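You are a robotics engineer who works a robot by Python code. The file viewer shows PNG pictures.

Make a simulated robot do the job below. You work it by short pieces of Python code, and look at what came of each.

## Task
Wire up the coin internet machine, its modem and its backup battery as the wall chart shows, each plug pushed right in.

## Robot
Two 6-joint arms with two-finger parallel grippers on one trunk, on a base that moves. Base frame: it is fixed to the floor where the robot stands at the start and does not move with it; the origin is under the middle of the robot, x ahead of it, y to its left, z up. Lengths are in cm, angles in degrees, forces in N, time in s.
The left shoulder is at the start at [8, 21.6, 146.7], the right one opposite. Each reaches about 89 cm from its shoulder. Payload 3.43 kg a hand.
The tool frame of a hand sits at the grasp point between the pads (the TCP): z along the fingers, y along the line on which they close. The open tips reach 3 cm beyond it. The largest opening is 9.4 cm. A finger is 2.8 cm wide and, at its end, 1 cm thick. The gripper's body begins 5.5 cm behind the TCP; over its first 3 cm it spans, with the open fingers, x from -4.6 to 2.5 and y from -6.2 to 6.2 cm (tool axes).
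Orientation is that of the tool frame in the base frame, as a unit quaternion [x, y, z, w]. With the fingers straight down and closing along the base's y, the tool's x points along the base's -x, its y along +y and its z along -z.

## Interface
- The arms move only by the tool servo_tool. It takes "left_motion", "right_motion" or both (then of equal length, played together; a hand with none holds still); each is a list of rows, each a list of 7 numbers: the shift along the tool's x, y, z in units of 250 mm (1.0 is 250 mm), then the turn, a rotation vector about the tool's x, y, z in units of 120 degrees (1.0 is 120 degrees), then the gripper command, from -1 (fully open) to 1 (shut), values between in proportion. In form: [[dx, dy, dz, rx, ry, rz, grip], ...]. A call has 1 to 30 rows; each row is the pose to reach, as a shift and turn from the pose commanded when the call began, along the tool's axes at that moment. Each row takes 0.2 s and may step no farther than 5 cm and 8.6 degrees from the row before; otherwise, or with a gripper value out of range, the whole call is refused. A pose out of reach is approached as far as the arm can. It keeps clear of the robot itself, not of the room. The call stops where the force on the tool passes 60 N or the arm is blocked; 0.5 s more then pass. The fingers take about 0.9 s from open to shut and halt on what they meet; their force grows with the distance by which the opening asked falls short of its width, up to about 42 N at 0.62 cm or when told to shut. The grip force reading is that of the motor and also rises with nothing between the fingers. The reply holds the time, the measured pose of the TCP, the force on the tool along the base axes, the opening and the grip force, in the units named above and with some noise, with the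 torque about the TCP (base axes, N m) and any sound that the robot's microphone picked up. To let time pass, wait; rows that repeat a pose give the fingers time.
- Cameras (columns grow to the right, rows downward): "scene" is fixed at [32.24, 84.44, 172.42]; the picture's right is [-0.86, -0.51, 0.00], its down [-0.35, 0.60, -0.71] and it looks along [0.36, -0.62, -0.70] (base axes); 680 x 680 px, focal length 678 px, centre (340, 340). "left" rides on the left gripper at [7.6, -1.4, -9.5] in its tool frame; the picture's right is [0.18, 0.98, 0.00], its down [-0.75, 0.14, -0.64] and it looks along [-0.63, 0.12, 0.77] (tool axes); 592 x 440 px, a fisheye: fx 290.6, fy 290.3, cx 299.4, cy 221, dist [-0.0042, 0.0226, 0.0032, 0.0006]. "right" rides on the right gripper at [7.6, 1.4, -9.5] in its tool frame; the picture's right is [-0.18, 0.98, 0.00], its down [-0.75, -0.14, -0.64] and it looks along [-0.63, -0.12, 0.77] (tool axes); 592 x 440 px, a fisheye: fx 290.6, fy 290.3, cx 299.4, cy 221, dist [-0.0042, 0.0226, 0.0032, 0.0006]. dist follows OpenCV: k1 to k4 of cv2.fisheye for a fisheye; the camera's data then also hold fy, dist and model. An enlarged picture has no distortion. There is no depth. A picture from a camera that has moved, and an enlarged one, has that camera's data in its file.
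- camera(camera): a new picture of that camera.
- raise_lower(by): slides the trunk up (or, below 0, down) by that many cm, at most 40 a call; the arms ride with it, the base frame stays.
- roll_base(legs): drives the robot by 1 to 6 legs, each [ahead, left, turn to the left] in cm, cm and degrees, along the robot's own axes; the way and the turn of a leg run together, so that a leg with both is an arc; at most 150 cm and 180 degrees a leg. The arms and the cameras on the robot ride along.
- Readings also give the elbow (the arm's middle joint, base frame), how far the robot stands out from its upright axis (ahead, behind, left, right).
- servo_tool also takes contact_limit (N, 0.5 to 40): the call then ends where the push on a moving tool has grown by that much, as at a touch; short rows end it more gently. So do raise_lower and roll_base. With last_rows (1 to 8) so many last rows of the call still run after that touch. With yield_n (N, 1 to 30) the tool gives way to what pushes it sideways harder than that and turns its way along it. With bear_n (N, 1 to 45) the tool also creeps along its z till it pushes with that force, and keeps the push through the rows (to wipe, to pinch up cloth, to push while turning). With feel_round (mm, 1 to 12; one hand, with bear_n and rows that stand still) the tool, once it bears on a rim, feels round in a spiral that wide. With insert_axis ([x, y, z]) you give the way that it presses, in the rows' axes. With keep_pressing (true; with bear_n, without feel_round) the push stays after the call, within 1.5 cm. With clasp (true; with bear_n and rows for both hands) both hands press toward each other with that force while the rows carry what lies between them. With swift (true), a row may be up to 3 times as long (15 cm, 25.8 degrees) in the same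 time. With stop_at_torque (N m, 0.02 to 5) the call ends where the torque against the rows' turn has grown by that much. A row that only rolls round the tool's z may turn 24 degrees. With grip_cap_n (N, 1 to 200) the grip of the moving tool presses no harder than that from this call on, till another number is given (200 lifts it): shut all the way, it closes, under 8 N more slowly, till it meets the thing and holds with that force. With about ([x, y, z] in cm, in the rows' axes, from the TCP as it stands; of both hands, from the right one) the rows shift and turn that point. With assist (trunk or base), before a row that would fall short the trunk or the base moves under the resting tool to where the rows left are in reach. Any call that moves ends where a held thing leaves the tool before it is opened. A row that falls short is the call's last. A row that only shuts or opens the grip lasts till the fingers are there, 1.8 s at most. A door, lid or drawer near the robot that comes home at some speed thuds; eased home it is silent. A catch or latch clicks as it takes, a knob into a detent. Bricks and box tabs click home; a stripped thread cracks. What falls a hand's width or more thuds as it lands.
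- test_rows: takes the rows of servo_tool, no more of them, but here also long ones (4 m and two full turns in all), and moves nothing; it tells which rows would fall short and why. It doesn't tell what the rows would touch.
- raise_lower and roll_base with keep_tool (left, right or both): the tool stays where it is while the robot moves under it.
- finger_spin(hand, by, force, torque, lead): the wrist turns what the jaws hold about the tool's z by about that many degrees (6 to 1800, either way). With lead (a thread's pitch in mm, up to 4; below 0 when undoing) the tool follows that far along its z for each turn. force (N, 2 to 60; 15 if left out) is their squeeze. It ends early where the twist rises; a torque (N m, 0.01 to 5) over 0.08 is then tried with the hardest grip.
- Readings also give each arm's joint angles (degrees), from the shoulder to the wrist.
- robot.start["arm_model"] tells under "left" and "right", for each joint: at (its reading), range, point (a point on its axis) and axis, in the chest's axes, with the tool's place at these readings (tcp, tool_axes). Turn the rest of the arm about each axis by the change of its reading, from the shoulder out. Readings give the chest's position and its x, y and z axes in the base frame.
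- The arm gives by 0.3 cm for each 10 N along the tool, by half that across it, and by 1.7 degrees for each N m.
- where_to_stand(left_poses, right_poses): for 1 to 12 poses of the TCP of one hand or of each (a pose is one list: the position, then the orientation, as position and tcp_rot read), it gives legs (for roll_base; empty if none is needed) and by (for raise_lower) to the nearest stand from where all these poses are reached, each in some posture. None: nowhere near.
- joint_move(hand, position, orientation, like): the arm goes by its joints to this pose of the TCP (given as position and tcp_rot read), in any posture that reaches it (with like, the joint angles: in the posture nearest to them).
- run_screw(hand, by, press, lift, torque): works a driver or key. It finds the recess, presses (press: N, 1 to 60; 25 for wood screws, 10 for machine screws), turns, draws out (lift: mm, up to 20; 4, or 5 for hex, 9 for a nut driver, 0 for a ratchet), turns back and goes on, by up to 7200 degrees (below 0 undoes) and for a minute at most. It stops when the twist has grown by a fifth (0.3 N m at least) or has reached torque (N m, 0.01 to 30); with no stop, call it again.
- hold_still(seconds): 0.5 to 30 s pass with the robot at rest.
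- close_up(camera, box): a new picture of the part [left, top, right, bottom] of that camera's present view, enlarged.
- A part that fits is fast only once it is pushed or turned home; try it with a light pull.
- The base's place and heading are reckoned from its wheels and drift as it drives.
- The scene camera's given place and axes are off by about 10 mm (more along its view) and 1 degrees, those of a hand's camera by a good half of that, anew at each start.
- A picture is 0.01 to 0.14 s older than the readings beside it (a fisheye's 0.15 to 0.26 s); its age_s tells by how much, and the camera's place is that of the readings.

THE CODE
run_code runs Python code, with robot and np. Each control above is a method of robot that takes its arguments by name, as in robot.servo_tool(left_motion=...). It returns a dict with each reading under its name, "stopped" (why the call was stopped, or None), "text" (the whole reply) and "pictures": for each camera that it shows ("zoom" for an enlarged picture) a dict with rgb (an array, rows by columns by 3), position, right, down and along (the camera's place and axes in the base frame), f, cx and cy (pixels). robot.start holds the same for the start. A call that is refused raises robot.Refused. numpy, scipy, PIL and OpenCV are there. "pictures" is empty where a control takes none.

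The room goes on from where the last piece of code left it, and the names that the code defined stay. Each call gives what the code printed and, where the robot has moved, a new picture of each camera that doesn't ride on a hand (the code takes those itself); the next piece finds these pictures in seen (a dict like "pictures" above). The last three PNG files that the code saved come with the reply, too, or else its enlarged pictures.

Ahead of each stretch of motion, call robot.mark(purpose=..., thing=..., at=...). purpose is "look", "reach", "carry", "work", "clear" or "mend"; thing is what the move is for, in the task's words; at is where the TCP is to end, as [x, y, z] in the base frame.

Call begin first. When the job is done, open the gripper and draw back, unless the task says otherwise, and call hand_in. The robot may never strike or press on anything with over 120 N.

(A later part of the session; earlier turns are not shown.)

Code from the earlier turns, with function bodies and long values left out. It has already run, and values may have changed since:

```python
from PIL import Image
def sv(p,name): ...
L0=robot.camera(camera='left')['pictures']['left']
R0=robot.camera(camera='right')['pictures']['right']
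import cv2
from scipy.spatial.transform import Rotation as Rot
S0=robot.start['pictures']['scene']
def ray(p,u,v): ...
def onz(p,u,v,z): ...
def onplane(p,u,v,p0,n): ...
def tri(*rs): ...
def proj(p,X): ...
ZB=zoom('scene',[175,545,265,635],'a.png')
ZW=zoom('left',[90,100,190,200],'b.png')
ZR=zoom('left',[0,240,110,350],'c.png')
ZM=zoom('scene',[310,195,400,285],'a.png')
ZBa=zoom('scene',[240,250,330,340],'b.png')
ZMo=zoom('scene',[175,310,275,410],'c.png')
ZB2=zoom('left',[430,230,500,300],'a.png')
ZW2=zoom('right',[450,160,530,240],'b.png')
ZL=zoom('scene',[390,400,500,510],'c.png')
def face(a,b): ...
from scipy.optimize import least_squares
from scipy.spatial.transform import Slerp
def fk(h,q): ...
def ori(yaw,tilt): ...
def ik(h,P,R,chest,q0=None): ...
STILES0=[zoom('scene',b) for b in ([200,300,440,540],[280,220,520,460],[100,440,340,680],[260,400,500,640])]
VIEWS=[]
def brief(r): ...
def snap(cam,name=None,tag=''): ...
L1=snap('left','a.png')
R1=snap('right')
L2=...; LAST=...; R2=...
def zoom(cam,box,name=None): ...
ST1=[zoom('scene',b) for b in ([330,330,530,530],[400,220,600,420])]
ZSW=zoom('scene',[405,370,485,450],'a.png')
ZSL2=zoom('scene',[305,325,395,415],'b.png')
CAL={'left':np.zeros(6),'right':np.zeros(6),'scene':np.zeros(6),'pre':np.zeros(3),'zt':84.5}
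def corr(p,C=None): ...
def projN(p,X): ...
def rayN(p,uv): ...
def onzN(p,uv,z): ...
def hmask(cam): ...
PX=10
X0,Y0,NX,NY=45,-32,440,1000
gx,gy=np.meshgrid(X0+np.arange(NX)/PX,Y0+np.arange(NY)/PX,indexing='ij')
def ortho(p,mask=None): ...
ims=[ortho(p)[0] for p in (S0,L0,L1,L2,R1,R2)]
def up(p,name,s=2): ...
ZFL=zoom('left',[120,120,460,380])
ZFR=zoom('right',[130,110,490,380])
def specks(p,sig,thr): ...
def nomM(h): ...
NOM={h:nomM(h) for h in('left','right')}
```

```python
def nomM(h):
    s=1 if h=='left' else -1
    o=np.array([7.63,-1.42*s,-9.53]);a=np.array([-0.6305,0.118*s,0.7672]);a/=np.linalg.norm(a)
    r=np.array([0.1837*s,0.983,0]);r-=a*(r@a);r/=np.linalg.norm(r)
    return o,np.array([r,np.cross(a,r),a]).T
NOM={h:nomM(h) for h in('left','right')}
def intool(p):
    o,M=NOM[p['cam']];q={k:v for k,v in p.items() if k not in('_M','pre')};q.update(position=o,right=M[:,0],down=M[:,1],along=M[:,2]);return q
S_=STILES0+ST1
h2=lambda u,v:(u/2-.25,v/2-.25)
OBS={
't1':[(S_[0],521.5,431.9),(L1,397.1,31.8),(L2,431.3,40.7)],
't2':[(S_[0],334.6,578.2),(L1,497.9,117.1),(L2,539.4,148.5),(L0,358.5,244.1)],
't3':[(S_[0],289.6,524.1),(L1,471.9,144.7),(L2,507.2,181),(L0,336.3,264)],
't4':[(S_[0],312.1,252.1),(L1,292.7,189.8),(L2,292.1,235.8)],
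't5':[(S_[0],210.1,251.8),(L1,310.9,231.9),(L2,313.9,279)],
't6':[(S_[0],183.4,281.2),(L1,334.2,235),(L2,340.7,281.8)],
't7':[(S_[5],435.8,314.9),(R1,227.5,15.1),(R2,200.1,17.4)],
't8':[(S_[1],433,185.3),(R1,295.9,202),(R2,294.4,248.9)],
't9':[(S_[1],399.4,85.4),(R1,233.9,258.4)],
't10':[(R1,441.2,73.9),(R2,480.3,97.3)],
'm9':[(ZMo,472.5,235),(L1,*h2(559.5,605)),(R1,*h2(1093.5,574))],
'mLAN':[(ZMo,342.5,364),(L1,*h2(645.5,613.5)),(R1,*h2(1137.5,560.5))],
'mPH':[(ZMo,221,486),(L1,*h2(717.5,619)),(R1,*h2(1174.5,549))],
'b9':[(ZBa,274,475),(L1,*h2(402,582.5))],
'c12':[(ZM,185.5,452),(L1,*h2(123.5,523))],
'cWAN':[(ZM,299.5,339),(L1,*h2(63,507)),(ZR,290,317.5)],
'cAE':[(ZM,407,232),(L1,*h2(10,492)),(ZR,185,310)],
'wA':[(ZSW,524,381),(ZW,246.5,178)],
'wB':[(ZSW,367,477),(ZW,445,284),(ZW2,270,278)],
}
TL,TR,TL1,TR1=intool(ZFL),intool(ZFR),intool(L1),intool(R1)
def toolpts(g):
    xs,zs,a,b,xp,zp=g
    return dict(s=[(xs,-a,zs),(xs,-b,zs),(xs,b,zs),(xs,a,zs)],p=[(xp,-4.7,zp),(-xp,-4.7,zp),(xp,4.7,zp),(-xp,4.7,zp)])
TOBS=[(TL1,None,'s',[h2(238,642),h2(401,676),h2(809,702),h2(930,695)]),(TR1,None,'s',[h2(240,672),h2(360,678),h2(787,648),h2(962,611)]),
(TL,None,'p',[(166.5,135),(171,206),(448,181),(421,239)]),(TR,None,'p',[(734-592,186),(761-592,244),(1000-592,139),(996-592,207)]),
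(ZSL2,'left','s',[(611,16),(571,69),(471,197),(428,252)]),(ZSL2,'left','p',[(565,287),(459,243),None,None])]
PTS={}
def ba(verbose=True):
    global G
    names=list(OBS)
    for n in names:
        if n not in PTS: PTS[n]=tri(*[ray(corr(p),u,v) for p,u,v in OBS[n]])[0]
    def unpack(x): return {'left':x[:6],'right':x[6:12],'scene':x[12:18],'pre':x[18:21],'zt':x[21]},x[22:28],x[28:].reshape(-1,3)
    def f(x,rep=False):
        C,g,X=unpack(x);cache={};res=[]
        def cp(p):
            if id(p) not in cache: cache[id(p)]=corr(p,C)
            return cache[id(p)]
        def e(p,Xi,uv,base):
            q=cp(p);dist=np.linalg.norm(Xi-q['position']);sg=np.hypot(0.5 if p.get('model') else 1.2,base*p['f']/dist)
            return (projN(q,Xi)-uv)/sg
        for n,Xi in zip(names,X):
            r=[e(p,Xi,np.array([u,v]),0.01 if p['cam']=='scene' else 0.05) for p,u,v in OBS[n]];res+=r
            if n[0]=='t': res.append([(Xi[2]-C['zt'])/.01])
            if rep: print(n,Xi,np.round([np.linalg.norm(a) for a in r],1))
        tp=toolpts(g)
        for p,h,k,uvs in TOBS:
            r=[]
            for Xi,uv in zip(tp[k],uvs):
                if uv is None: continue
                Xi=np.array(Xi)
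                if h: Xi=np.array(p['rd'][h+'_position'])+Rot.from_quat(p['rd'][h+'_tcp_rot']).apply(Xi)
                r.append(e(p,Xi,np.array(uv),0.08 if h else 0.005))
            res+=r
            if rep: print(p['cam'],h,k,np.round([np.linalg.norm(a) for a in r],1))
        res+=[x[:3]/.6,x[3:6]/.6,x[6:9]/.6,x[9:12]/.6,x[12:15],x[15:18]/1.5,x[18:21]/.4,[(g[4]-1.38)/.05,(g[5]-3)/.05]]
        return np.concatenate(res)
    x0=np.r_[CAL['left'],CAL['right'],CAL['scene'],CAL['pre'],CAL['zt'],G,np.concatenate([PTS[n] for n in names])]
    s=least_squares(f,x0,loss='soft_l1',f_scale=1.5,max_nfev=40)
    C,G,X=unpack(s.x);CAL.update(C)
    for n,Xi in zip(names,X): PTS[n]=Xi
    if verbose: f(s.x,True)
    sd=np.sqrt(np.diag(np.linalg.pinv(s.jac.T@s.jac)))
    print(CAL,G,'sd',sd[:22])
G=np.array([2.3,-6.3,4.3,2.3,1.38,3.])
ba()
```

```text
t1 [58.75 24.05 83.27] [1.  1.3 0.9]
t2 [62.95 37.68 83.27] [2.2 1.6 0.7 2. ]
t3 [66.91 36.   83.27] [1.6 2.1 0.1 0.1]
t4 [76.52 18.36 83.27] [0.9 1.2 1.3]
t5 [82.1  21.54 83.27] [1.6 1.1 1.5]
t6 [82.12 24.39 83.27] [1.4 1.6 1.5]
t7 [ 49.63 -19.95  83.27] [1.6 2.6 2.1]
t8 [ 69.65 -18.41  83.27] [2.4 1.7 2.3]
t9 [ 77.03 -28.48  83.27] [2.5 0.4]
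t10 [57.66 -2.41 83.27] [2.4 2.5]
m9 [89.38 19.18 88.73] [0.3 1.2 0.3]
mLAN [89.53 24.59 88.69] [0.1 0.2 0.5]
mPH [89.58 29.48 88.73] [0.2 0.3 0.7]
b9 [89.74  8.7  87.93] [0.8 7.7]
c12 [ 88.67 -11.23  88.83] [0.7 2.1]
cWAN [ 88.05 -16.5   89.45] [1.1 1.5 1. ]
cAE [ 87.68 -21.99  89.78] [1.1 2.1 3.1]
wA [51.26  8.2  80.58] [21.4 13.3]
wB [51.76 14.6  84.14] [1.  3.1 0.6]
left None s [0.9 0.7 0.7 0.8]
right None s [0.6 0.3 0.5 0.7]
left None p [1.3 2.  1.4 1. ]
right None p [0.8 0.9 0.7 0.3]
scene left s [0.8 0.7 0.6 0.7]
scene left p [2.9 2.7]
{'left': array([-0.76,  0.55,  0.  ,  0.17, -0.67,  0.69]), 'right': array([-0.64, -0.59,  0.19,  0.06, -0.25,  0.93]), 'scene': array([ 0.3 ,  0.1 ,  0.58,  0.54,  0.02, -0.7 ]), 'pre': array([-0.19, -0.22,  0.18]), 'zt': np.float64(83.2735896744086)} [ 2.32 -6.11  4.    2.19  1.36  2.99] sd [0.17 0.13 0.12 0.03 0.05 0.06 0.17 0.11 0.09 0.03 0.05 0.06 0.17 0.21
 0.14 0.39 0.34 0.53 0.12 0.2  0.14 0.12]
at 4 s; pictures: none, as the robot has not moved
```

```python
_ls=least_squares
def least_squares(f,x0,**k):
    if 'loss' in k:
        s=_ls(f,x0,method='lm');return _ls(f,s.x,x_scale='jac',**k)
    return _ls(f,x0,**k)
PTS={}
ba()
```

```text
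t1 [58.69 23.97 83.73] [0.4 1.4 1.6]
t2 [62.85 37.33 83.73] [0.7 0.9 2.  1.6]
t3 [66.73 35.65 83.73] [0.4 1.6 1.2 0.2]
t4 [76.09 18.29 83.73] [0.3 1.2 0.8]
t5 [81.55 21.38 83.73] [0.4 1.  0.7]
t6 [81.59 24.19 83.73] [0.5 1.4 0.8]
t7 [ 49.67 -19.81  83.73] [0.3 3.2 1.5]
t8 [ 69.27 -18.25  83.73] [0.4 1.5 1.3]
t9 [ 76.51 -28.08  83.73] [0.1 0.1]
t10 [57.49 -2.63 83.73] [2.5 1.8]
m9 [88.9  18.99 88.95] [0.1 0.5 0.2]
mLAN [89.03 24.36 88.92] [0.  0.2 0.2]
mPH [89.07 29.19 88.96] [0.  0.3 0.4]
b9 [88.72  9.31 88.98] [0.  0.1]
c12 [ 88.31 -11.23  89.03] [0. 0.]
cWAN [ 88.09 -17.07  89.17] [0.2 0.5 0.5]
cAE [ 87.96 -23.02  89.19] [0.1 0.4 0.3]
wA [50.1  10.78 84.39] [0.1 0.2]
wB [51.82 14.51 84.37] [0.3 0.7 0.9]
left None s [0.4 0.4 0.1 0.2]
right None s [0.4 0.1 0.6 0.5]
left None p [0.2 0.9 0.4 1.2]
right None p [0.4 0.9 0.8 0.2]
scene left s [0.8 0.2 0.1 0.3]
scene left p [0.4 0.5]
{'left': array([-0.54,  0.42,  0.26,  0.23, -0.63,  0.64]), 'right': array([-0.56, -0.39,  0.14, -0.  , -0.24,  0.89]), 'scene': array([0.7 , 0.21, 0.54, 0.57, 0.73, 0.72]), 'pre': array([ 0.06, -0.01, -0.08]), 'zt': np.float64(83.72965296091384)} [ 2.45 -6.2   3.91  2.14  1.37  2.99] sd [0.14 0.11 0.1  0.02 0.05 0.06 0.15 0.1  0.08 0.02 0.05 0.06 0.14 0.17
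 0.11 0.33 0.28 0.43 0.1  0.14 0.1  0.09]
at 4 s; pictures: none, as the robot has not moved
```

```python
def cz(p,u,v,z): return onz(corr(p),u,v,z)
def cr(p,u,v): return ray(corr(p),u,v)
zt=CAL['zt']
for nm,pts in (('A',[(533,389),(503,362),(415,283),(379,250)]),('B',[(376,486),(346,457),(258,375),(223,341)])):
    X=np.array([cz(ZSW,u,v,zt+.7) for u,v in pts]);d=X[0]-X[3]
    print(nm,X,np.linalg.norm(np.diff(X,axis=0),axis=1),np.degrees(np.arctan2(d[1],d[0])))
print('diam',np.hypot(523-483,340-385)/ZSW['f']*np.linalg.norm(X[1]-corr(ZSW)['position']))
def barrel(S,d,r=0.68,Lb=2.8,Lp=1.0,rp=0.275,Lt=1.1):
    d=np.array(d,float);d/=np.linalg.norm(d);a=np.cross([0,0,1],d);a/=np.linalg.norm(a);b=np.cross(d,a);t=np.linspace(0,2*np.pi,25)[:,None]
    c=lambda s,rr:S+d*s+rr*(np.cos(t)*a+np.sin(t)*b)
    return [c(0,r),c(-Lb,r),c(0,rp),c(Lp-rp,rp),c(-Lb-Lt,.22),np.array([S+d*Lp,S-d*(Lb+Lt)])]
def over(p,lines,col=(0,255,0)):
    im=np.ascontiguousarray(np.asarray(p['rgb']).astype(np.uint8)).copy();q=corr(p)
    for l in lines: cv2.polylines(im,[np.round(projN(q,np.array(l))*16).astype(np.int32)],False,col,1,cv2.LINE_AA,4)
    return im
def save(name,*ims):
    H=max(i.shape[0] for i in ims);Image.fromarray(np.hstack([np.pad(np.asarray(i).astype(np.uint8),((0,H-i.shape[0]),(0,0),(0,0))) for i in ims])).save(name)
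dv=lambda y:np.array([np.cos(np.radians(y)),np.sin(np.radians(y)),0])
SA=cz(ZSW,503,362,zt+.7);SB=cz(ZSW,346,457,zt+.7)
ls=barrel(SA,dv(156.3))+barrel(SB,dv(156.3))
save('a.png',over(ZSW,ls),over(ZW,ls))
CMD={};GR={'left':-1.,'right':-1.}
def meas(h,r=None):
    r=r or LAST;return np.array(r[h+'_position']),Rot.from_quat(r[h+'_tcp_rot'])
def sync(h): CMD[h]=meas(h)
sync('left');sync('right')
gap2=lambda g:float(np.clip(1-2*g/9.4,-1,1))
def torow(h,P,R,g):
    P0,R0=CMD[h];return [float(v) for v in np.r_[R0.inv().apply(np.array(P)-P0)/25,np.degrees((R0.inv()*R).as_rotvec())/120,g]]
def plan(h,wps,g=None,n=None,vs=3.2,rs=6.5,gspan=(0,1),smooth=2.0):
    # wps: list of (P,R); corners rounded, eased at both ends
    P0,R0=CMD[h];Ps=[P0]+[np.array(w[0],float) for w in wps];Rs=[R0]+[w[1] for w in wps]
    T=[0]
    for i in range(len(wps)): T.append(T[-1]+max(np.linalg.norm(Ps[i+1]-Ps[i])/vs,np.degrees((Rs[i].inv()*Rs[i+1]).magnitude())/rs,1e-3))
    T=np.array(T);sl=Slerp(T,Rot.concatenate(Rs));Ps=np.array(Ps)
    if n is None: n=int(min(30,max(2,np.ceil(T[-1]+2))))
    w=np.minimum(1,np.minimum(np.arange(1,n+1),np.arange(n,0,-1))/3.);s=np.cumsum(w)/w.sum()*T[-1];s[-1]=T[-1]
    g0=GR[h];g=g0 if g is None else g;out=[]
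    for i,si in enumerate(s):
        hw=min(smooth/2,si,T[-1]-si);ss=np.clip(si+np.linspace(-hw,hw,9),0,T[-1])
        P=np.array([np.interp(ss,T,Ps[:,k]).mean() for k in range(3)]);R=sl(ss).mean()
        a=np.clip(((i+1)/n-gspan[0])/(gspan[1]-gspan[0]),0,1);out.append((P,R,g0+(g-g0)*a))
    return out
def run(left=None,right=None,test=False,quiet=False,**kw):
    global LAST
    a={}
    for h,pl in(('left',left),('right',right)):
        if pl: a[h+'_motion']=[torow(h,*x) for x in pl]
    if test: print(robot.test_rows(**a)['text']);return
    LAST=robot.servo_tool(**a,**kw)
    for h,pl in(('left',left),('right',right)):
        if pl:
            GR[h]=pl[-1][2]
            if LAST['stopped'] is None and 'bear_n' not in kw and 'yield_n' not in kw: CMD[h]=pl[-1][:2]
            else: sync(h)
            if not quiet: print('  err',h,meas(h)[0]-pl[-1][0],np.degrees((meas(h)[1]*pl[-1][1].inv()).as_rotvec()))
    if not quiet: brief(LAST)
    known=('t:','left_','right_','trunk travel','robot x','stands out','chest ')
    ex=[l for l in LAST['text'].splitlines() if not l.startswith(known)]
    if ex: print('  >>',ex)
    return LAST
PA=SA-dv(156.3)*1.75;PA[2]=zt+3+3.5
pl=plan('left',[(PA,ori(156.3,0))],g=gap2(3.2),n=24);pr=plan('right',[((66,-31,99),ori(60,30))],n=24)
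run(pl,pr,test=True);print(PA)
```

```text
A [[49.86 10.92 84.43]
 [50.63 10.57 84.43]
 [52.93  9.53 84.43]
 [53.9   9.09 84.43]] [0.85 2.52 1.06] 155.56854812166821
B [[51.56 14.67 84.43]
 [52.35 14.3  84.43]
 [54.67 13.25 84.43]
 [55.62 12.8  84.43]] [0.87 2.54 1.06] 155.2643319777905
diam 1.1855708503950217
every row is in reach
[52.24  9.87 90.23]
at 4 s; pictures: scene, a.png
```

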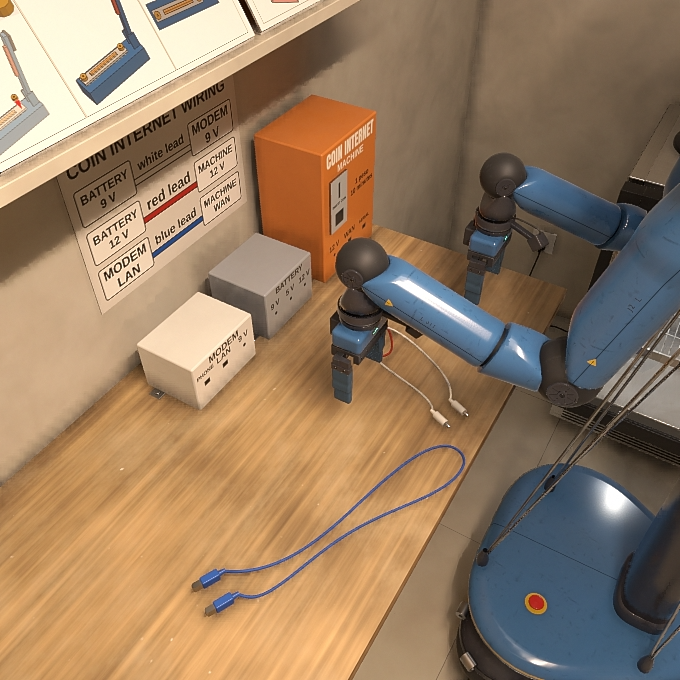

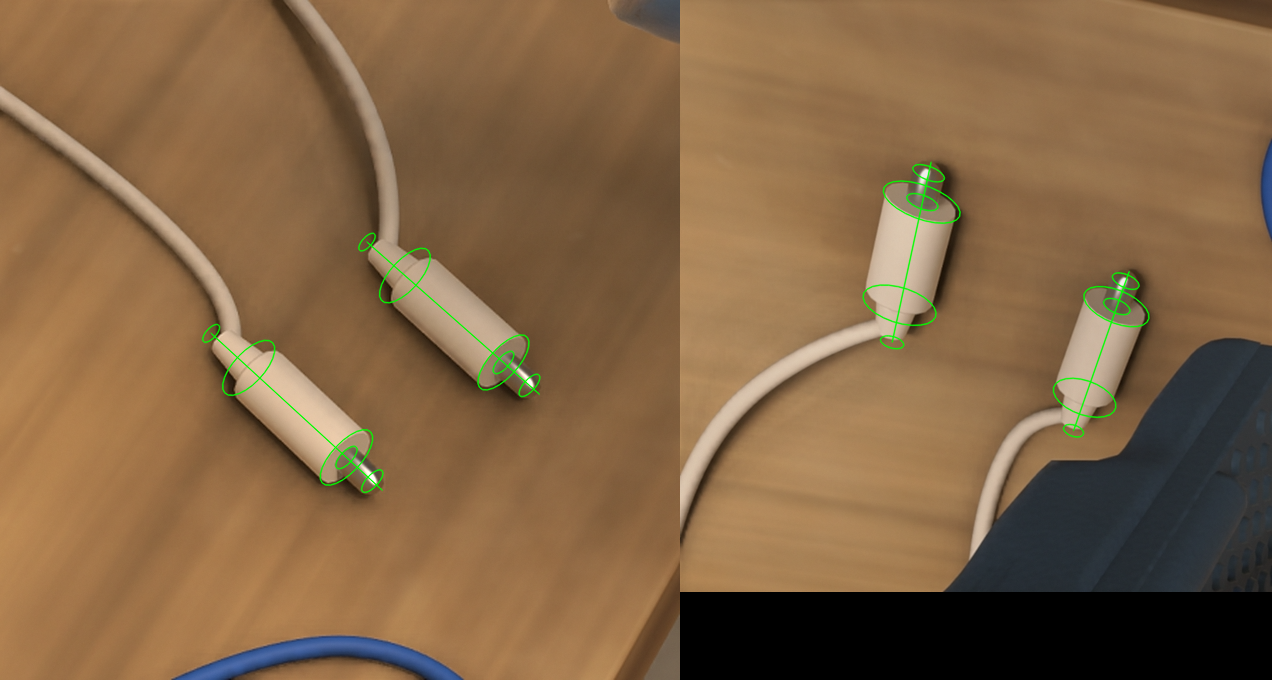

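```python
_barrel=barrel
def barrel(S,d): return _barrel(S,d,r=0.6,Lb=2.5,Lp=0.9,rp=0.275,Lt=1.05)
SA=cz(ZSW,503,362,zt+.6);SB=cz(ZSW,346,457,zt+.6)
PA=SA-dv(155.5)*1.7;PA[2]=zt+3+3.0
pl=plan('left',[(PA,ori(155.5,0))],g=gap2(3.2),n=22);pr=plan('right',[((66,-31,99),ori(60,30))],n=22)
robot.mark(purpose='reach',thing='white lead, first plug',at=[float(PA[0]),float(PA[1]),float(zt+3.1)])
run(pl,pr)
L3=snap('left');R3=snap('right');save('a.png',L3['rgb'],R3['rgb'])
def zat(cam,X,size,name=None):
    p=S0 if cam=='scene' else [v for v in VIEWS if v['cam']==cam][-1]
    u,v=projN(corr(p),np.array(X,float));H,W=p['rgb'].shape[:2]
    l=np.clip(u-size/2,0,W-size);t=np.clip(v-size/2,0,H-size)
    return zoom(cam,[l,t,l+size,t+size],name)
Z3=zat('left',SA-dv(155)*1,150);ZS3=zat('scene',SA+[1,0,2],90)
ls=barrel(SA,dv(155.5))+barrel(SB,dv(155.5))
save('b.png',over(Z3,ls),over(ZS3,ls))
ZR3=zat('right',(88.5,-4,89),200);save('c.png',ZR3['rgb'])
```

```text
err left [-0.12 -0.   -0.02] [0.25 0.06 0.13]
  err right [-0.03 -0.06  0.27] [-0.11  0.19  0.27]
t 8.8 stopped None
  left [52.08, 9.78, 89.71] ypr [155.63  -0.16  -0.2 ] F [0.9, -0.1, -0.7] T [0.02, 0.02, -0.01] gap 3.18 0.0 [-5.1, -17.0, 0.0, 125.1, -0.2, -108.1, 160.8]
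  right [65.97, -31.06, 99.27] ypr [ 60.2  -29.81   0.13] F [0.1, 0.3, 0.2] T [0.0, 0.02, 0.01] gap 9.37 0.0 [14.5, 2.2, 0.0, 119.2, 30.7, -110.1, -61.3]
  chest [19.9, -9.56, 139.64] [19.59, -9.87, -0.0]
  >> ["left joints allow a turn about the tool's z of: [330.0, -10.0]", "right joints allow a turn about the tool's z of: [230.0, -110.0]"]
at 9 s; pictures: scene, a.png, b.png, c.png
```

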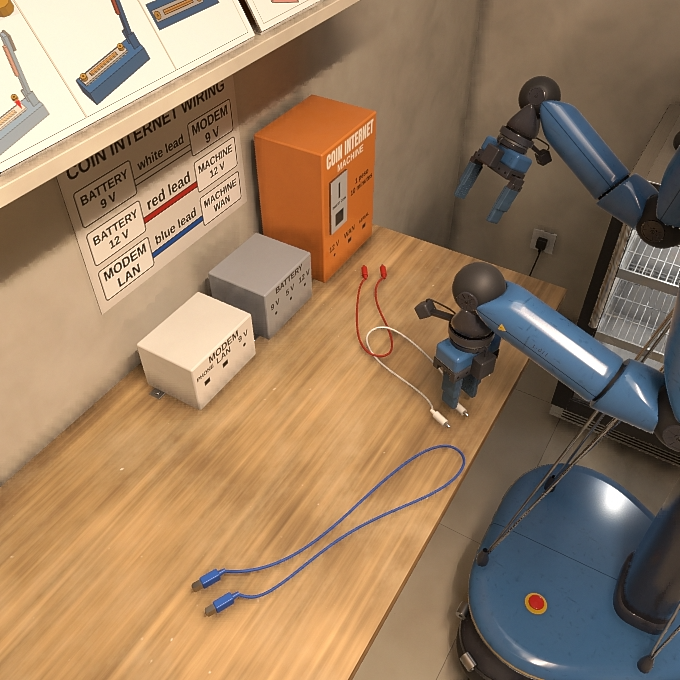

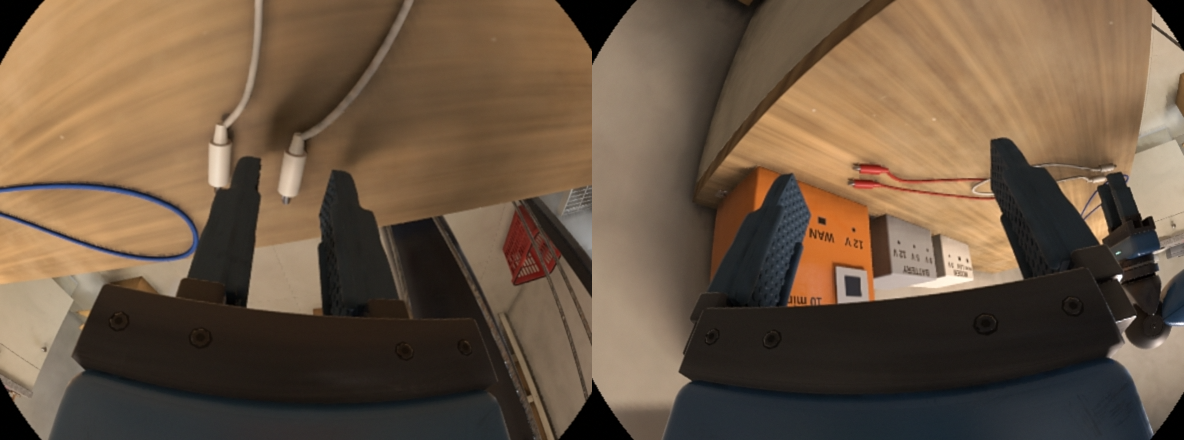

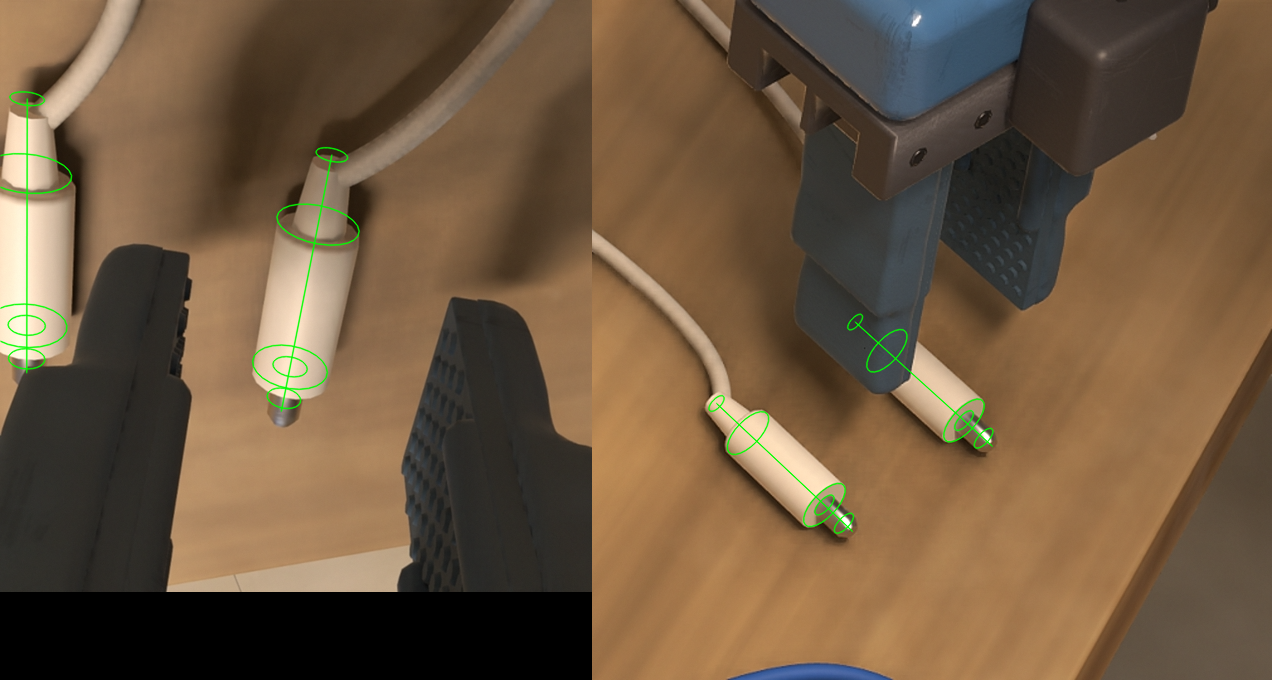

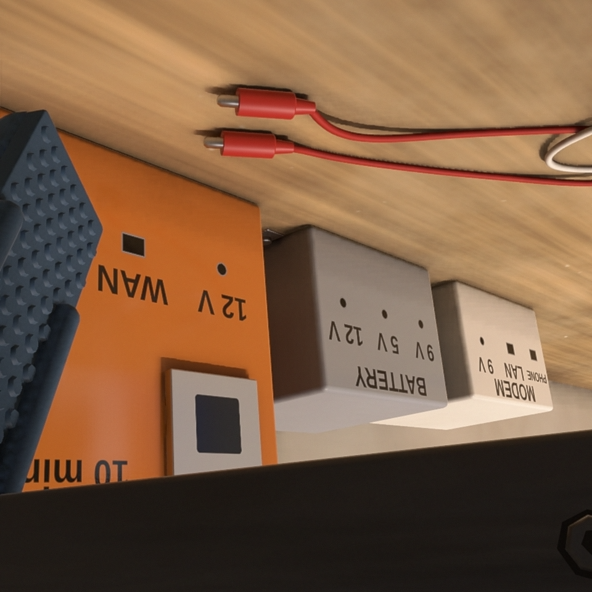

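```python
def blob(p,u,v,r=8,dark=True,ch=None):
    g=np.asarray(p['rgb']).astype(float);g=g[...,ch] if ch is not None else g.max(-1)
    u0,v0=int(round(u)),int(round(v));w=g[v0-r:v0+r+1,u0-r:u0+r+1];w=cv2.GaussianBlur(w,(0,0),.7)
    if dark: w=-w
    bg=np.median(np.r_[w[0],w[-1],w[:,0],w[:,-1]]);w=np.clip((w-bg)/(w.max()-bg)-.45,0,.3)
    n,lab=cv2.connectedComponents((w>0).astype(np.uint8));yy,xx=np.mgrid[-r:r+1,-r:r+1]
    k=lab.ravel()[np.argmin(np.where(lab>0,np.hypot(xx,yy),1e9))];w=w*(lab==k)
    return u0+(w*xx).sum()/w.sum(),v0+(w*yy).sum()/w.sum()
for n,(u,v,r) in {'cWAN':(133,245,17),'c12':(222,269,10),'b12':(343,303,8),'b5':(385,314,8),'b9':(421,324,7),'m9':(482,341,7),'mLAN':(511,349,9),'mPH':(533,356,8)}.items():
    OBS.setdefault(n,[]).append((ZR3,*blob(ZR3,u,v,r)))
OBS['b12'].append((ZBa,*blob(ZBa,490,260,18)));OBS['b5'].append((ZBa,*blob(ZBa,384,365,18)))
OBS['t1'].append((L3,*blob(L3,62,136,4,False,2)));OBS['t10'].append((L3,*blob(L3,493,39,4,False,2)))
OBS['t8'].append((R3,*blob(R3,342,118,4,False,2)));OBS['t9'].append((R3,*blob(R3,226,109,4,False,2)))
OBS['wA'].append((Z3,284,411));OBS['kA']=[(Z3,331,167),(ZSW,379,250)];OBS['kB']=[(Z3,27,110),(ZSW,223,341)]
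def toolpts(g):
    xs,zs,a,b,xp,zp=g;pad=lambda y:[(xp,-y,zp),(-xp,-y,zp),(xp,y,zp),(-xp,y,zp)]
    return dict(s=[(xs,-a,zs),(xs,-b,zs),(xs,b,zs),(xs,a,zs)],s2=[(-xs,-a,zs),(-xs,-b,zs)],p=pad(4.7),p32=pad(1.595))
TOBS+=[(intool(Z3),None,'p32',[(189,254),None,(453,296),None]),(ZS3,'left','p32',[None,None,None,(1024-592,309)]),(ZS3,'left','s2',[(918-592,157),(983-592,119)])]
ba()
zt=CAL['zt'];SA=cz(ZSW,503,362,zt+.6);SB=cz(ZSW,346,457,zt+.6);print(SA,SB)
ls=barrel(SA,dv(155.5))+barrel(SB,dv(155.5))
save('b.png',over(Z3,ls),over(ZS3,ls))
```

```text
t1 [58.57 23.95 83.89] [0.6 1.8 1.8 1. ]
t2 [62.77 37.25 83.89] [0.6 1.5 1.8 1.8]
t3 [66.63 35.55 83.89] [0.6 2.1 1.2 1.1]
t4 [75.89 18.27 83.89] [0.2 1.1 1.1]
t5 [81.31 21.33 83.89] [0.2 0.8 1. ]
t6 [81.36 24.12 83.89] [0.1 1.2 1.1]
t7 [ 49.53 -19.78  83.89] [0.2 3.8 1.8]
t8 [ 69.   -18.17  83.89] [0.5 1.8 1.4 2.2]
t9 [ 76.13 -27.77  83.89] [1.1 2.5 2.8]
t10 [57.38 -2.56 83.89] [3.1 2.3 3.3]
m9 [88.7  18.93 88.98] [0.2 0.6 0.8 1.4]
mLAN [88.83 24.28 88.96] [0.2 0.3 1.2 1.8]
mPH [88.89 29.09 88.98] [0.2 0.4 0.7 1.6]
b9 [88.47  9.31 89.04] [0.2 0.4 0.6]
c12 [ 88.06 -11.23  89.04] [0.2 0.3 0.2]
cWAN [ 87.93 -17.22  89.06] [0.5 0.5 0.3 0.5]
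cAE [ 87.74 -23.08  89.14] [0.  0.3 0.2]
wA [50.02 10.78 84.58] [0.3 0.  0.6]
wB [51.77 14.44 84.47] [0.5 1.2 0.8]
b12 [88.29 -0.25 89.05] [0.3 0.1]
b5 [88.38  4.54 89.05] [0.5 0.1]
kA [53.82  9.03 84.55] [0.2 0.1]
kB [55.55 12.75 84.54] [0.1 0.1]
left None s [0.5 0.2 0.1 0.4]
right None s [0.9 0.2 0.9 0.1]
left None p [1.  0.7 0.5 1.7]
right None p [0.5 1.1 1.7 1. ]
scene left s [0.8 0.8 0.7 0.7]
scene left p [0.8 1.9]
left None p32 [5. 5.]
scene left p32 [1.1]
scene left s2 [1. 1.]
{'left': array([-0.17,  0.38,  0.38,  0.24, -0.5 ,  0.53]), 'right': array([-0.11, -0.49,  0.19,  0.01, -0.1 ,  0.77]), 'scene': array([0.58, 0.53, 0.43, 0.06, 0.47, 1.06]), 'pre': array([ 0.17,  0.02, -0.14]), 'zt': np.float64(83.89228613737717)} [ 2.44 -6.33  3.91  2.14  1.39  2.93] sd [0.11 0.1  0.08 0.02 0.05 0.07 0.09 0.09 0.07 0.02 0.05 0.07 0.12 0.13
 0.09 0.26 0.23 0.28 0.07 0.12 0.09 0.09]
[50.58 10.47 84.49] [52.3  14.19 84.49]
at 9 s; pictures: b.png
```

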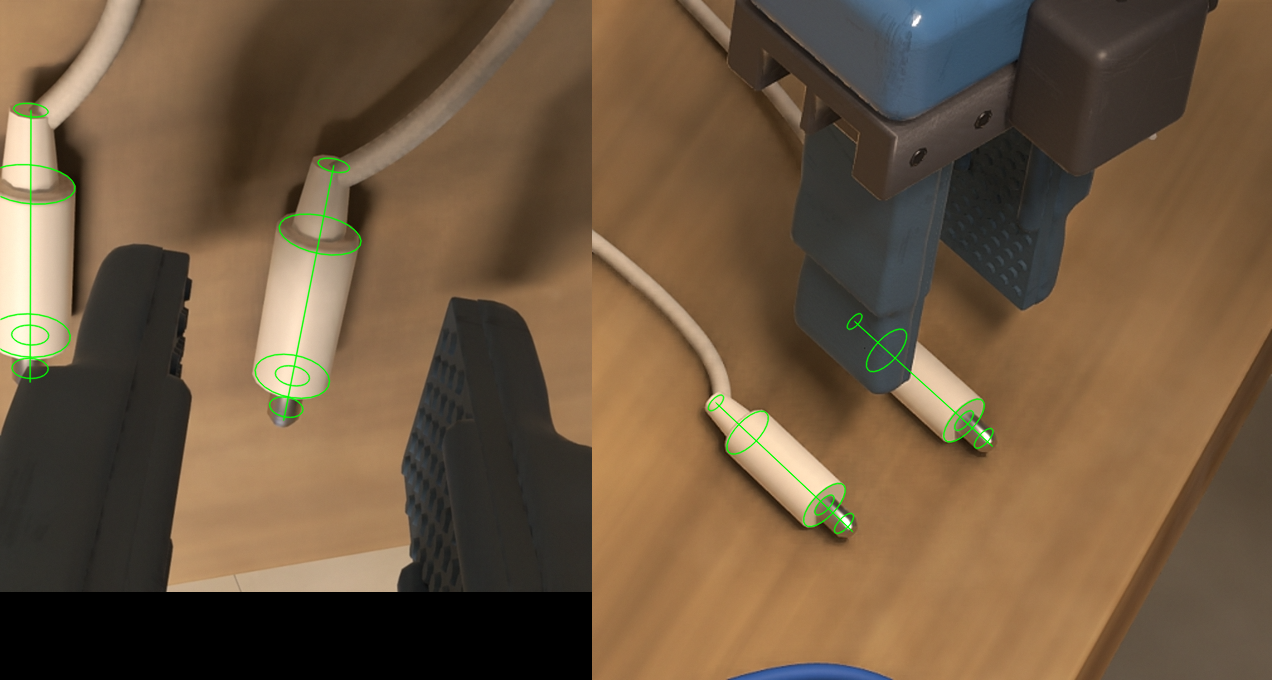

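```python
def toolpts(g):
    xs,zs,a,b,xp,zp=g;pad=lambda y:[(xp,-y,zp),(-xp,-y,zp),(xp,y,zp),(-xp,y,zp)]
    return dict(s=[(xs,-a,zs),(xs,-b,zs),(xs,b,zs),(xs,a,zs)],s2=[(-xs,-a,zs),(-xs,-b,zs)],p=pad(4.7+.07),p32=pad(1.595+.07))
ba(False);print({k:v for k,v in PTS.items() if k[0]!='t'})
zt=CAL['zt'];SA=cz(ZSW,503,362,zt+.6);SB=cz(ZSW,346,457,zt+.6);print(SA,SB)
PA=SA-dv(155.5)*1.72;PA[2]=87.1
robot.mark(purpose='reach',thing='white lead, first plug',at=PA.tolist())
run(plan('left',[(PA,ori(155.5,0))],n=5),contact_limit=5)
if LAST['stopped'] is None:
    run([(*CMD['left'],1.0)])
L4=snap('left');Z4=zat('left',SA-dv(155)*1,150);ZS4=zat('scene',SA+[1,0,1],70)
ls=barrel(SA,dv(155.5))
save('b.png',over(Z4,ls),over(ZS4,ls))
```

```text
{'left': array([-0.28,  0.38,  0.4 ,  0.24, -0.51,  0.42]), 'right': array([-0.18, -0.52,  0.22,  0.02, -0.1 ,  0.66]), 'scene': array([0.63, 0.52, 0.5 , 0.09, 0.51, 0.91]), 'pre': array([ 0.16,  0.07, -0.15]), 'zt': np.float64(83.95807515190366)} [ 2.46 -6.4   3.95  2.16  1.39  2.95] sd [0.11 0.09 0.08 0.02 0.05 0.06 0.09 0.08 0.07 0.02 0.05 0.06 0.11 0.12
 0.09 0.25 0.22 0.26 0.07 0.11 0.09 0.08]
{'m9': array([88.71, 18.93, 89.07]), 'mLAN': array([88.84, 24.29, 89.06]), 'mPH': array([88.9 , 29.1 , 89.08]), 'b9': array([88.48,  9.29, 89.12]), 'c12': array([ 88.07, -11.28,  89.12]), 'cWAN': array([ 87.94, -17.27,  89.14]), 'cAE': array([ 87.72, -23.11,  89.24]), 'wA': array([50.01, 10.77, 84.59]), 'wB': array([51.74, 14.48, 84.55]), 'b12': array([88.3 , -0.29, 89.12]), 'b5': array([88.39,  4.51, 89.13]), 'kA': array([53.82,  9.02, 84.55]), 'kB': array([55.55, 12.74, 84.56])}
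[50.56 10.5  84.56] [52.28 14.23 84.56]
  err left [-0.01 -0.1   0.  ] [0.14 0.09 0.01]
t 10.4 stopped None
  left [52.12, 9.69, 87.1] ypr [155.51  -0.14  -0.09] F [0.0, 0.2, 0.0] T [0.0, 0.01, 0.0] gap 3.18 0.1 [-5.0, -17.7, 0.0, 120.7, -0.2, -103.1, 160.7]
  right [65.97, -31.04, 99.28] ypr [ 60.2  -29.81   0.13] F [0.1, -0.6, -0.7] T [-0.01, 0.02, -0.03] gap 9.37 0.1 [14.5, 2.2, 0.0, 119.2, 30.7, -110.0, -61.2]
  chest [19.89, -9.56, 139.64] [19.59, -9.87, -0.0]
  >> ["left joints allow a turn about the tool's z of: [330.0, -10.0]"]
  err left [ 0.01 -0.1  -0.03] [0.14 0.09 0.01]
t 11.3 stopped None
  left [52.14, 9.69, 87.07] ypr [155.51  -0.14  -0.09] F [0.2, 0.9, 0.4] T [-0.02, -0.04, 0.02] gap 1.1 42.0 [-5.0, -17.7, 0.0, 120.7, -0.2, -103.1, 160.7]
  right [65.98, -31.05, 99.27] ypr [ 60.2  -29.81   0.13] F [0.1, -0.1, 0.0] T [-0.02, 0.01, -0.02] gap 9.37 0.0 [14.5, 2.2, 0.0, 119.2, 30.7, -110.0, -61.2]
  chest [19.9, -9.56, 139.64] [19.59, -9.87, -0.0]
  >> ["left joints allow a turn about the tool's z of: [330.0, -10.0]"]
at 11 s; pictures: scene, b.png
```

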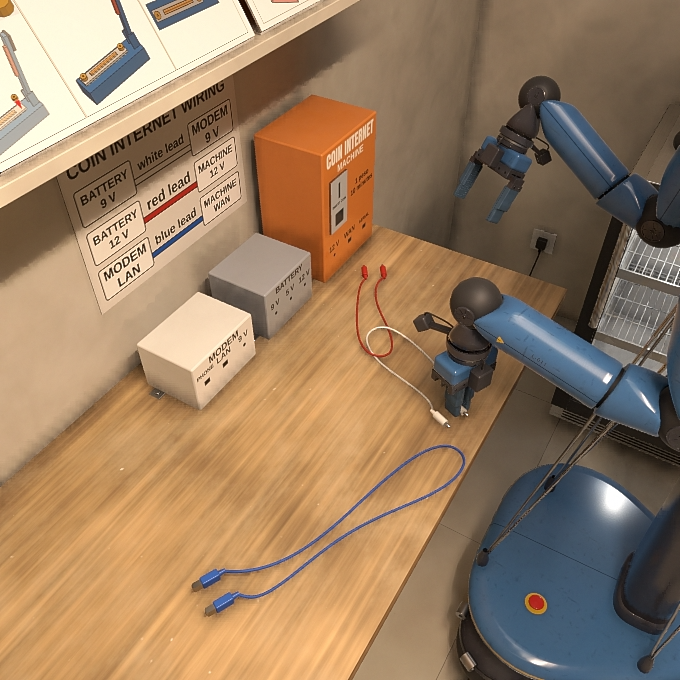

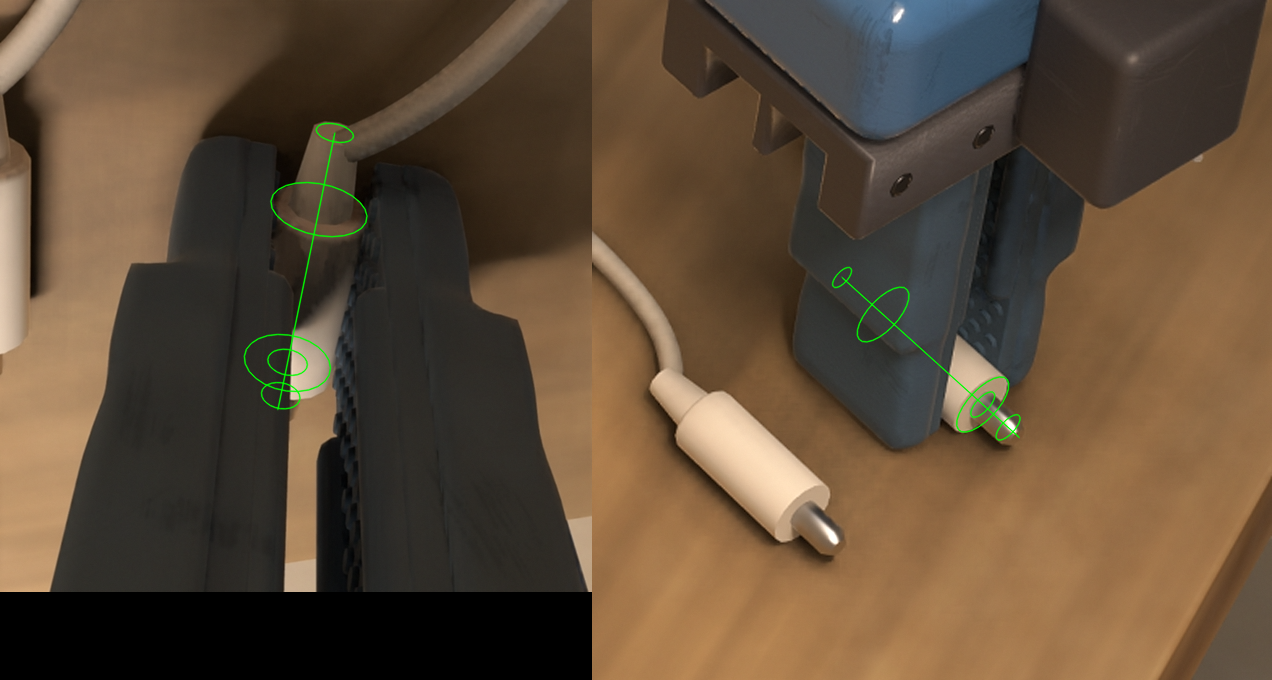

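```python
YAW=-1.2;NI=dv(YAW)
def tcp_for(S,R,st): return np.array(S)-R.apply(st)
ST=np.array([-1.78,0,2.51])
Rg=ori(YAW,0);Ppre=tcp_for(PTS['b9']-NI*1.6,Rg,ST);print(Ppre)
P0=CMD['left'][0]
pl=plan('left',[(P0+[0.5,0,4],ori(143,0)),((68,10,92.5),ori(62,0)),(Ppre-NI*3.5,ori(6,0)),(Ppre,Rg)],n=24)
robot.mark(purpose='carry',thing='white lead plug to battery 9 V',at=Ppre.tolist())
run(pl)
def look(sock,model=None,size=(60,60)):
    global ZA,ZC,ZD
    snap('left');snap('right')
    P,R=meas('left');S=P+R.apply(ST);c=PTS[sock]-NI*1.5
    ZA=zat('scene',c,size[0]);ZC=zat('right',c,size[1]);ZD=zat('left',S-NI*1.0,150)
    print('shoulder by arm',S,'rel',S-PTS[sock])
    save('a.png',ZA['rgb'],ZC['rgb'])
    ls=(model or barrel)(S,NI)+[[PTS[sock]+[0,-.5,0],PTS[sock]+[0,.5,0]],[PTS[sock]+[0,0,-.5],PTS[sock]+[0,0,.5]]]
    save('b.png',over(ZA,ls),over(ZC,ls),over(ZD,ls))
look('b9')
```

```text
[85.1   9.36 91.63]
  err left [-0.05 -0.12 -0.01] [ 0.11 -0.23  0.28]
t 16.5 stopped None
  left [85.05, 9.24, 91.62] ypr [-0.92 -0.23  0.12] F [-0.2, 0.1, 0.0] T [0.0, 0.02, 0.04] gap 1.1 42.2 [-2.5, 38.0, 0.0, 56.4, -0.1, -94.3, 1.7]
  right [65.99, -31.05, 99.26] ypr [ 60.2  -29.81   0.13] F [-0.5, 0.0, -0.2] T [0.01, -0.02, -0.01] gap 9.37 0.0 [14.4, 2.2, 0.0, 119.2, 30.7, -110.0, -61.2]
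  chest [19.92, -9.57, 139.64] [19.59, -9.87, -0.0]
  >> ["left joints allow a turn about the tool's z of: [170.0, -170.0]"]
shoulder by arm [86.84  9.22 89.12] rel [-1.64 -0.07 -0.01]
at 17 s; pictures: scene, a.png, b.png
```

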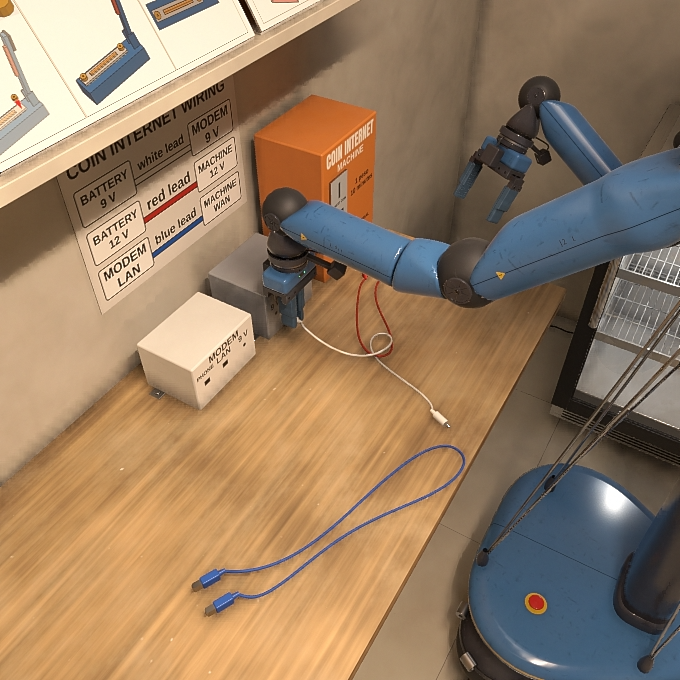

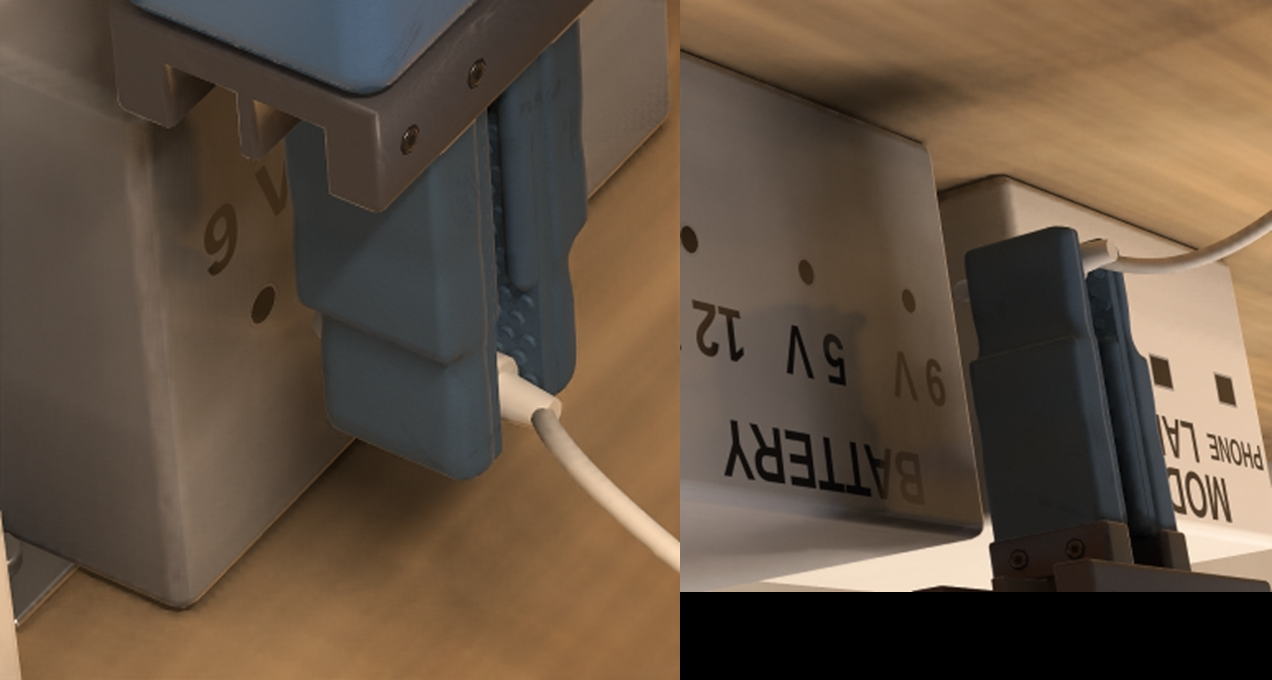

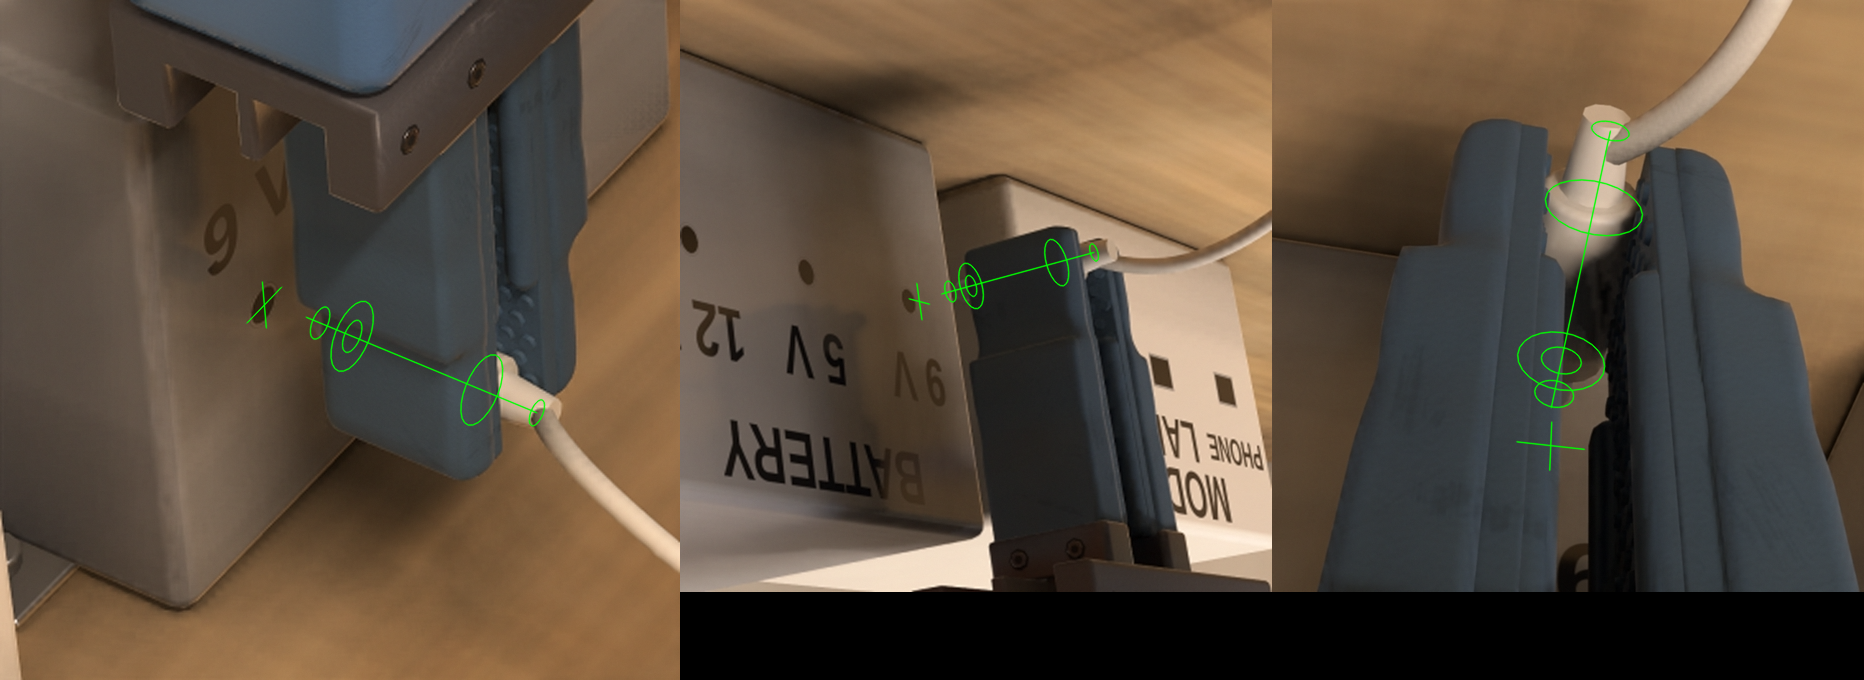

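```python
def anchored(p,X,uv):
    q=corr(p);o,d=ray(q,*uv);t=np.array(X)-o;t/=np.linalg.norm(t);R=Rot.from_rotvec(np.cross(d,t))
    for k in('right','down','along'): q[k]=R.apply(q[k])
    return q
def rel(sock,sa,sc,pts):
    qa=anchored(ZA,PTS[sock],sa) if sa else corr(ZA);qc=anchored(ZC,PTS[sock],sc)
    Z=Rot.from_euler('z',-YAW,degrees=True)
    for n,(a,c) in pts.items():
        X,e=tri(ray(qa,*a),ray(qc,*c));print(n,Z.apply(X-PTS[sock]),e)
def crop(p,u,v,r=60,s=5,gain=1.):
    im=np.pad(np.asarray(p['rgb']).astype(float),((r,r),(r,r),(0,0)))[v:v+2*r,u:u+2*r]
    return cv2.resize(np.clip(im*gain,0,255).astype(np.uint8),None,fx=s,fy=s,interpolation=cv2.INTER_CUBIC)
rel('b9',blob(ZA,263,304,26),blob(ZC,228,300,16),{'tail':((549,410),(431,251)),'tip':((315,322),(274,292))})
save('a.png',crop(ZA,315,322,40,5,1.8),crop(ZA,549,410,40),crop(ZC,274,292,40,5,1.8),crop(ZC,431,251,40))
T=corr(intool(ZD));print('tail in tool',onplane(T,334,120,[0,0,0],[0,1,0]),onz(T,334,120,2.51))
T=corr(intool(Z4));print('tail in tool before',onplane(T,333,133,[0,0,0],[0,1,0]),onz(T,333,133,2.51))
```

```text
tail [-5.71  0.08  0.22] [0.18, 0.18]
tip [-1.21  0.15  0.13] [0.12, 0.12]
tail in tool [1.87 0.   2.49] [1.85 0.   2.51]
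tail in tool before [1.82 0.   2.68] [ 1.9  -0.02  2.51]
at 17 s; pictures: a.png
```

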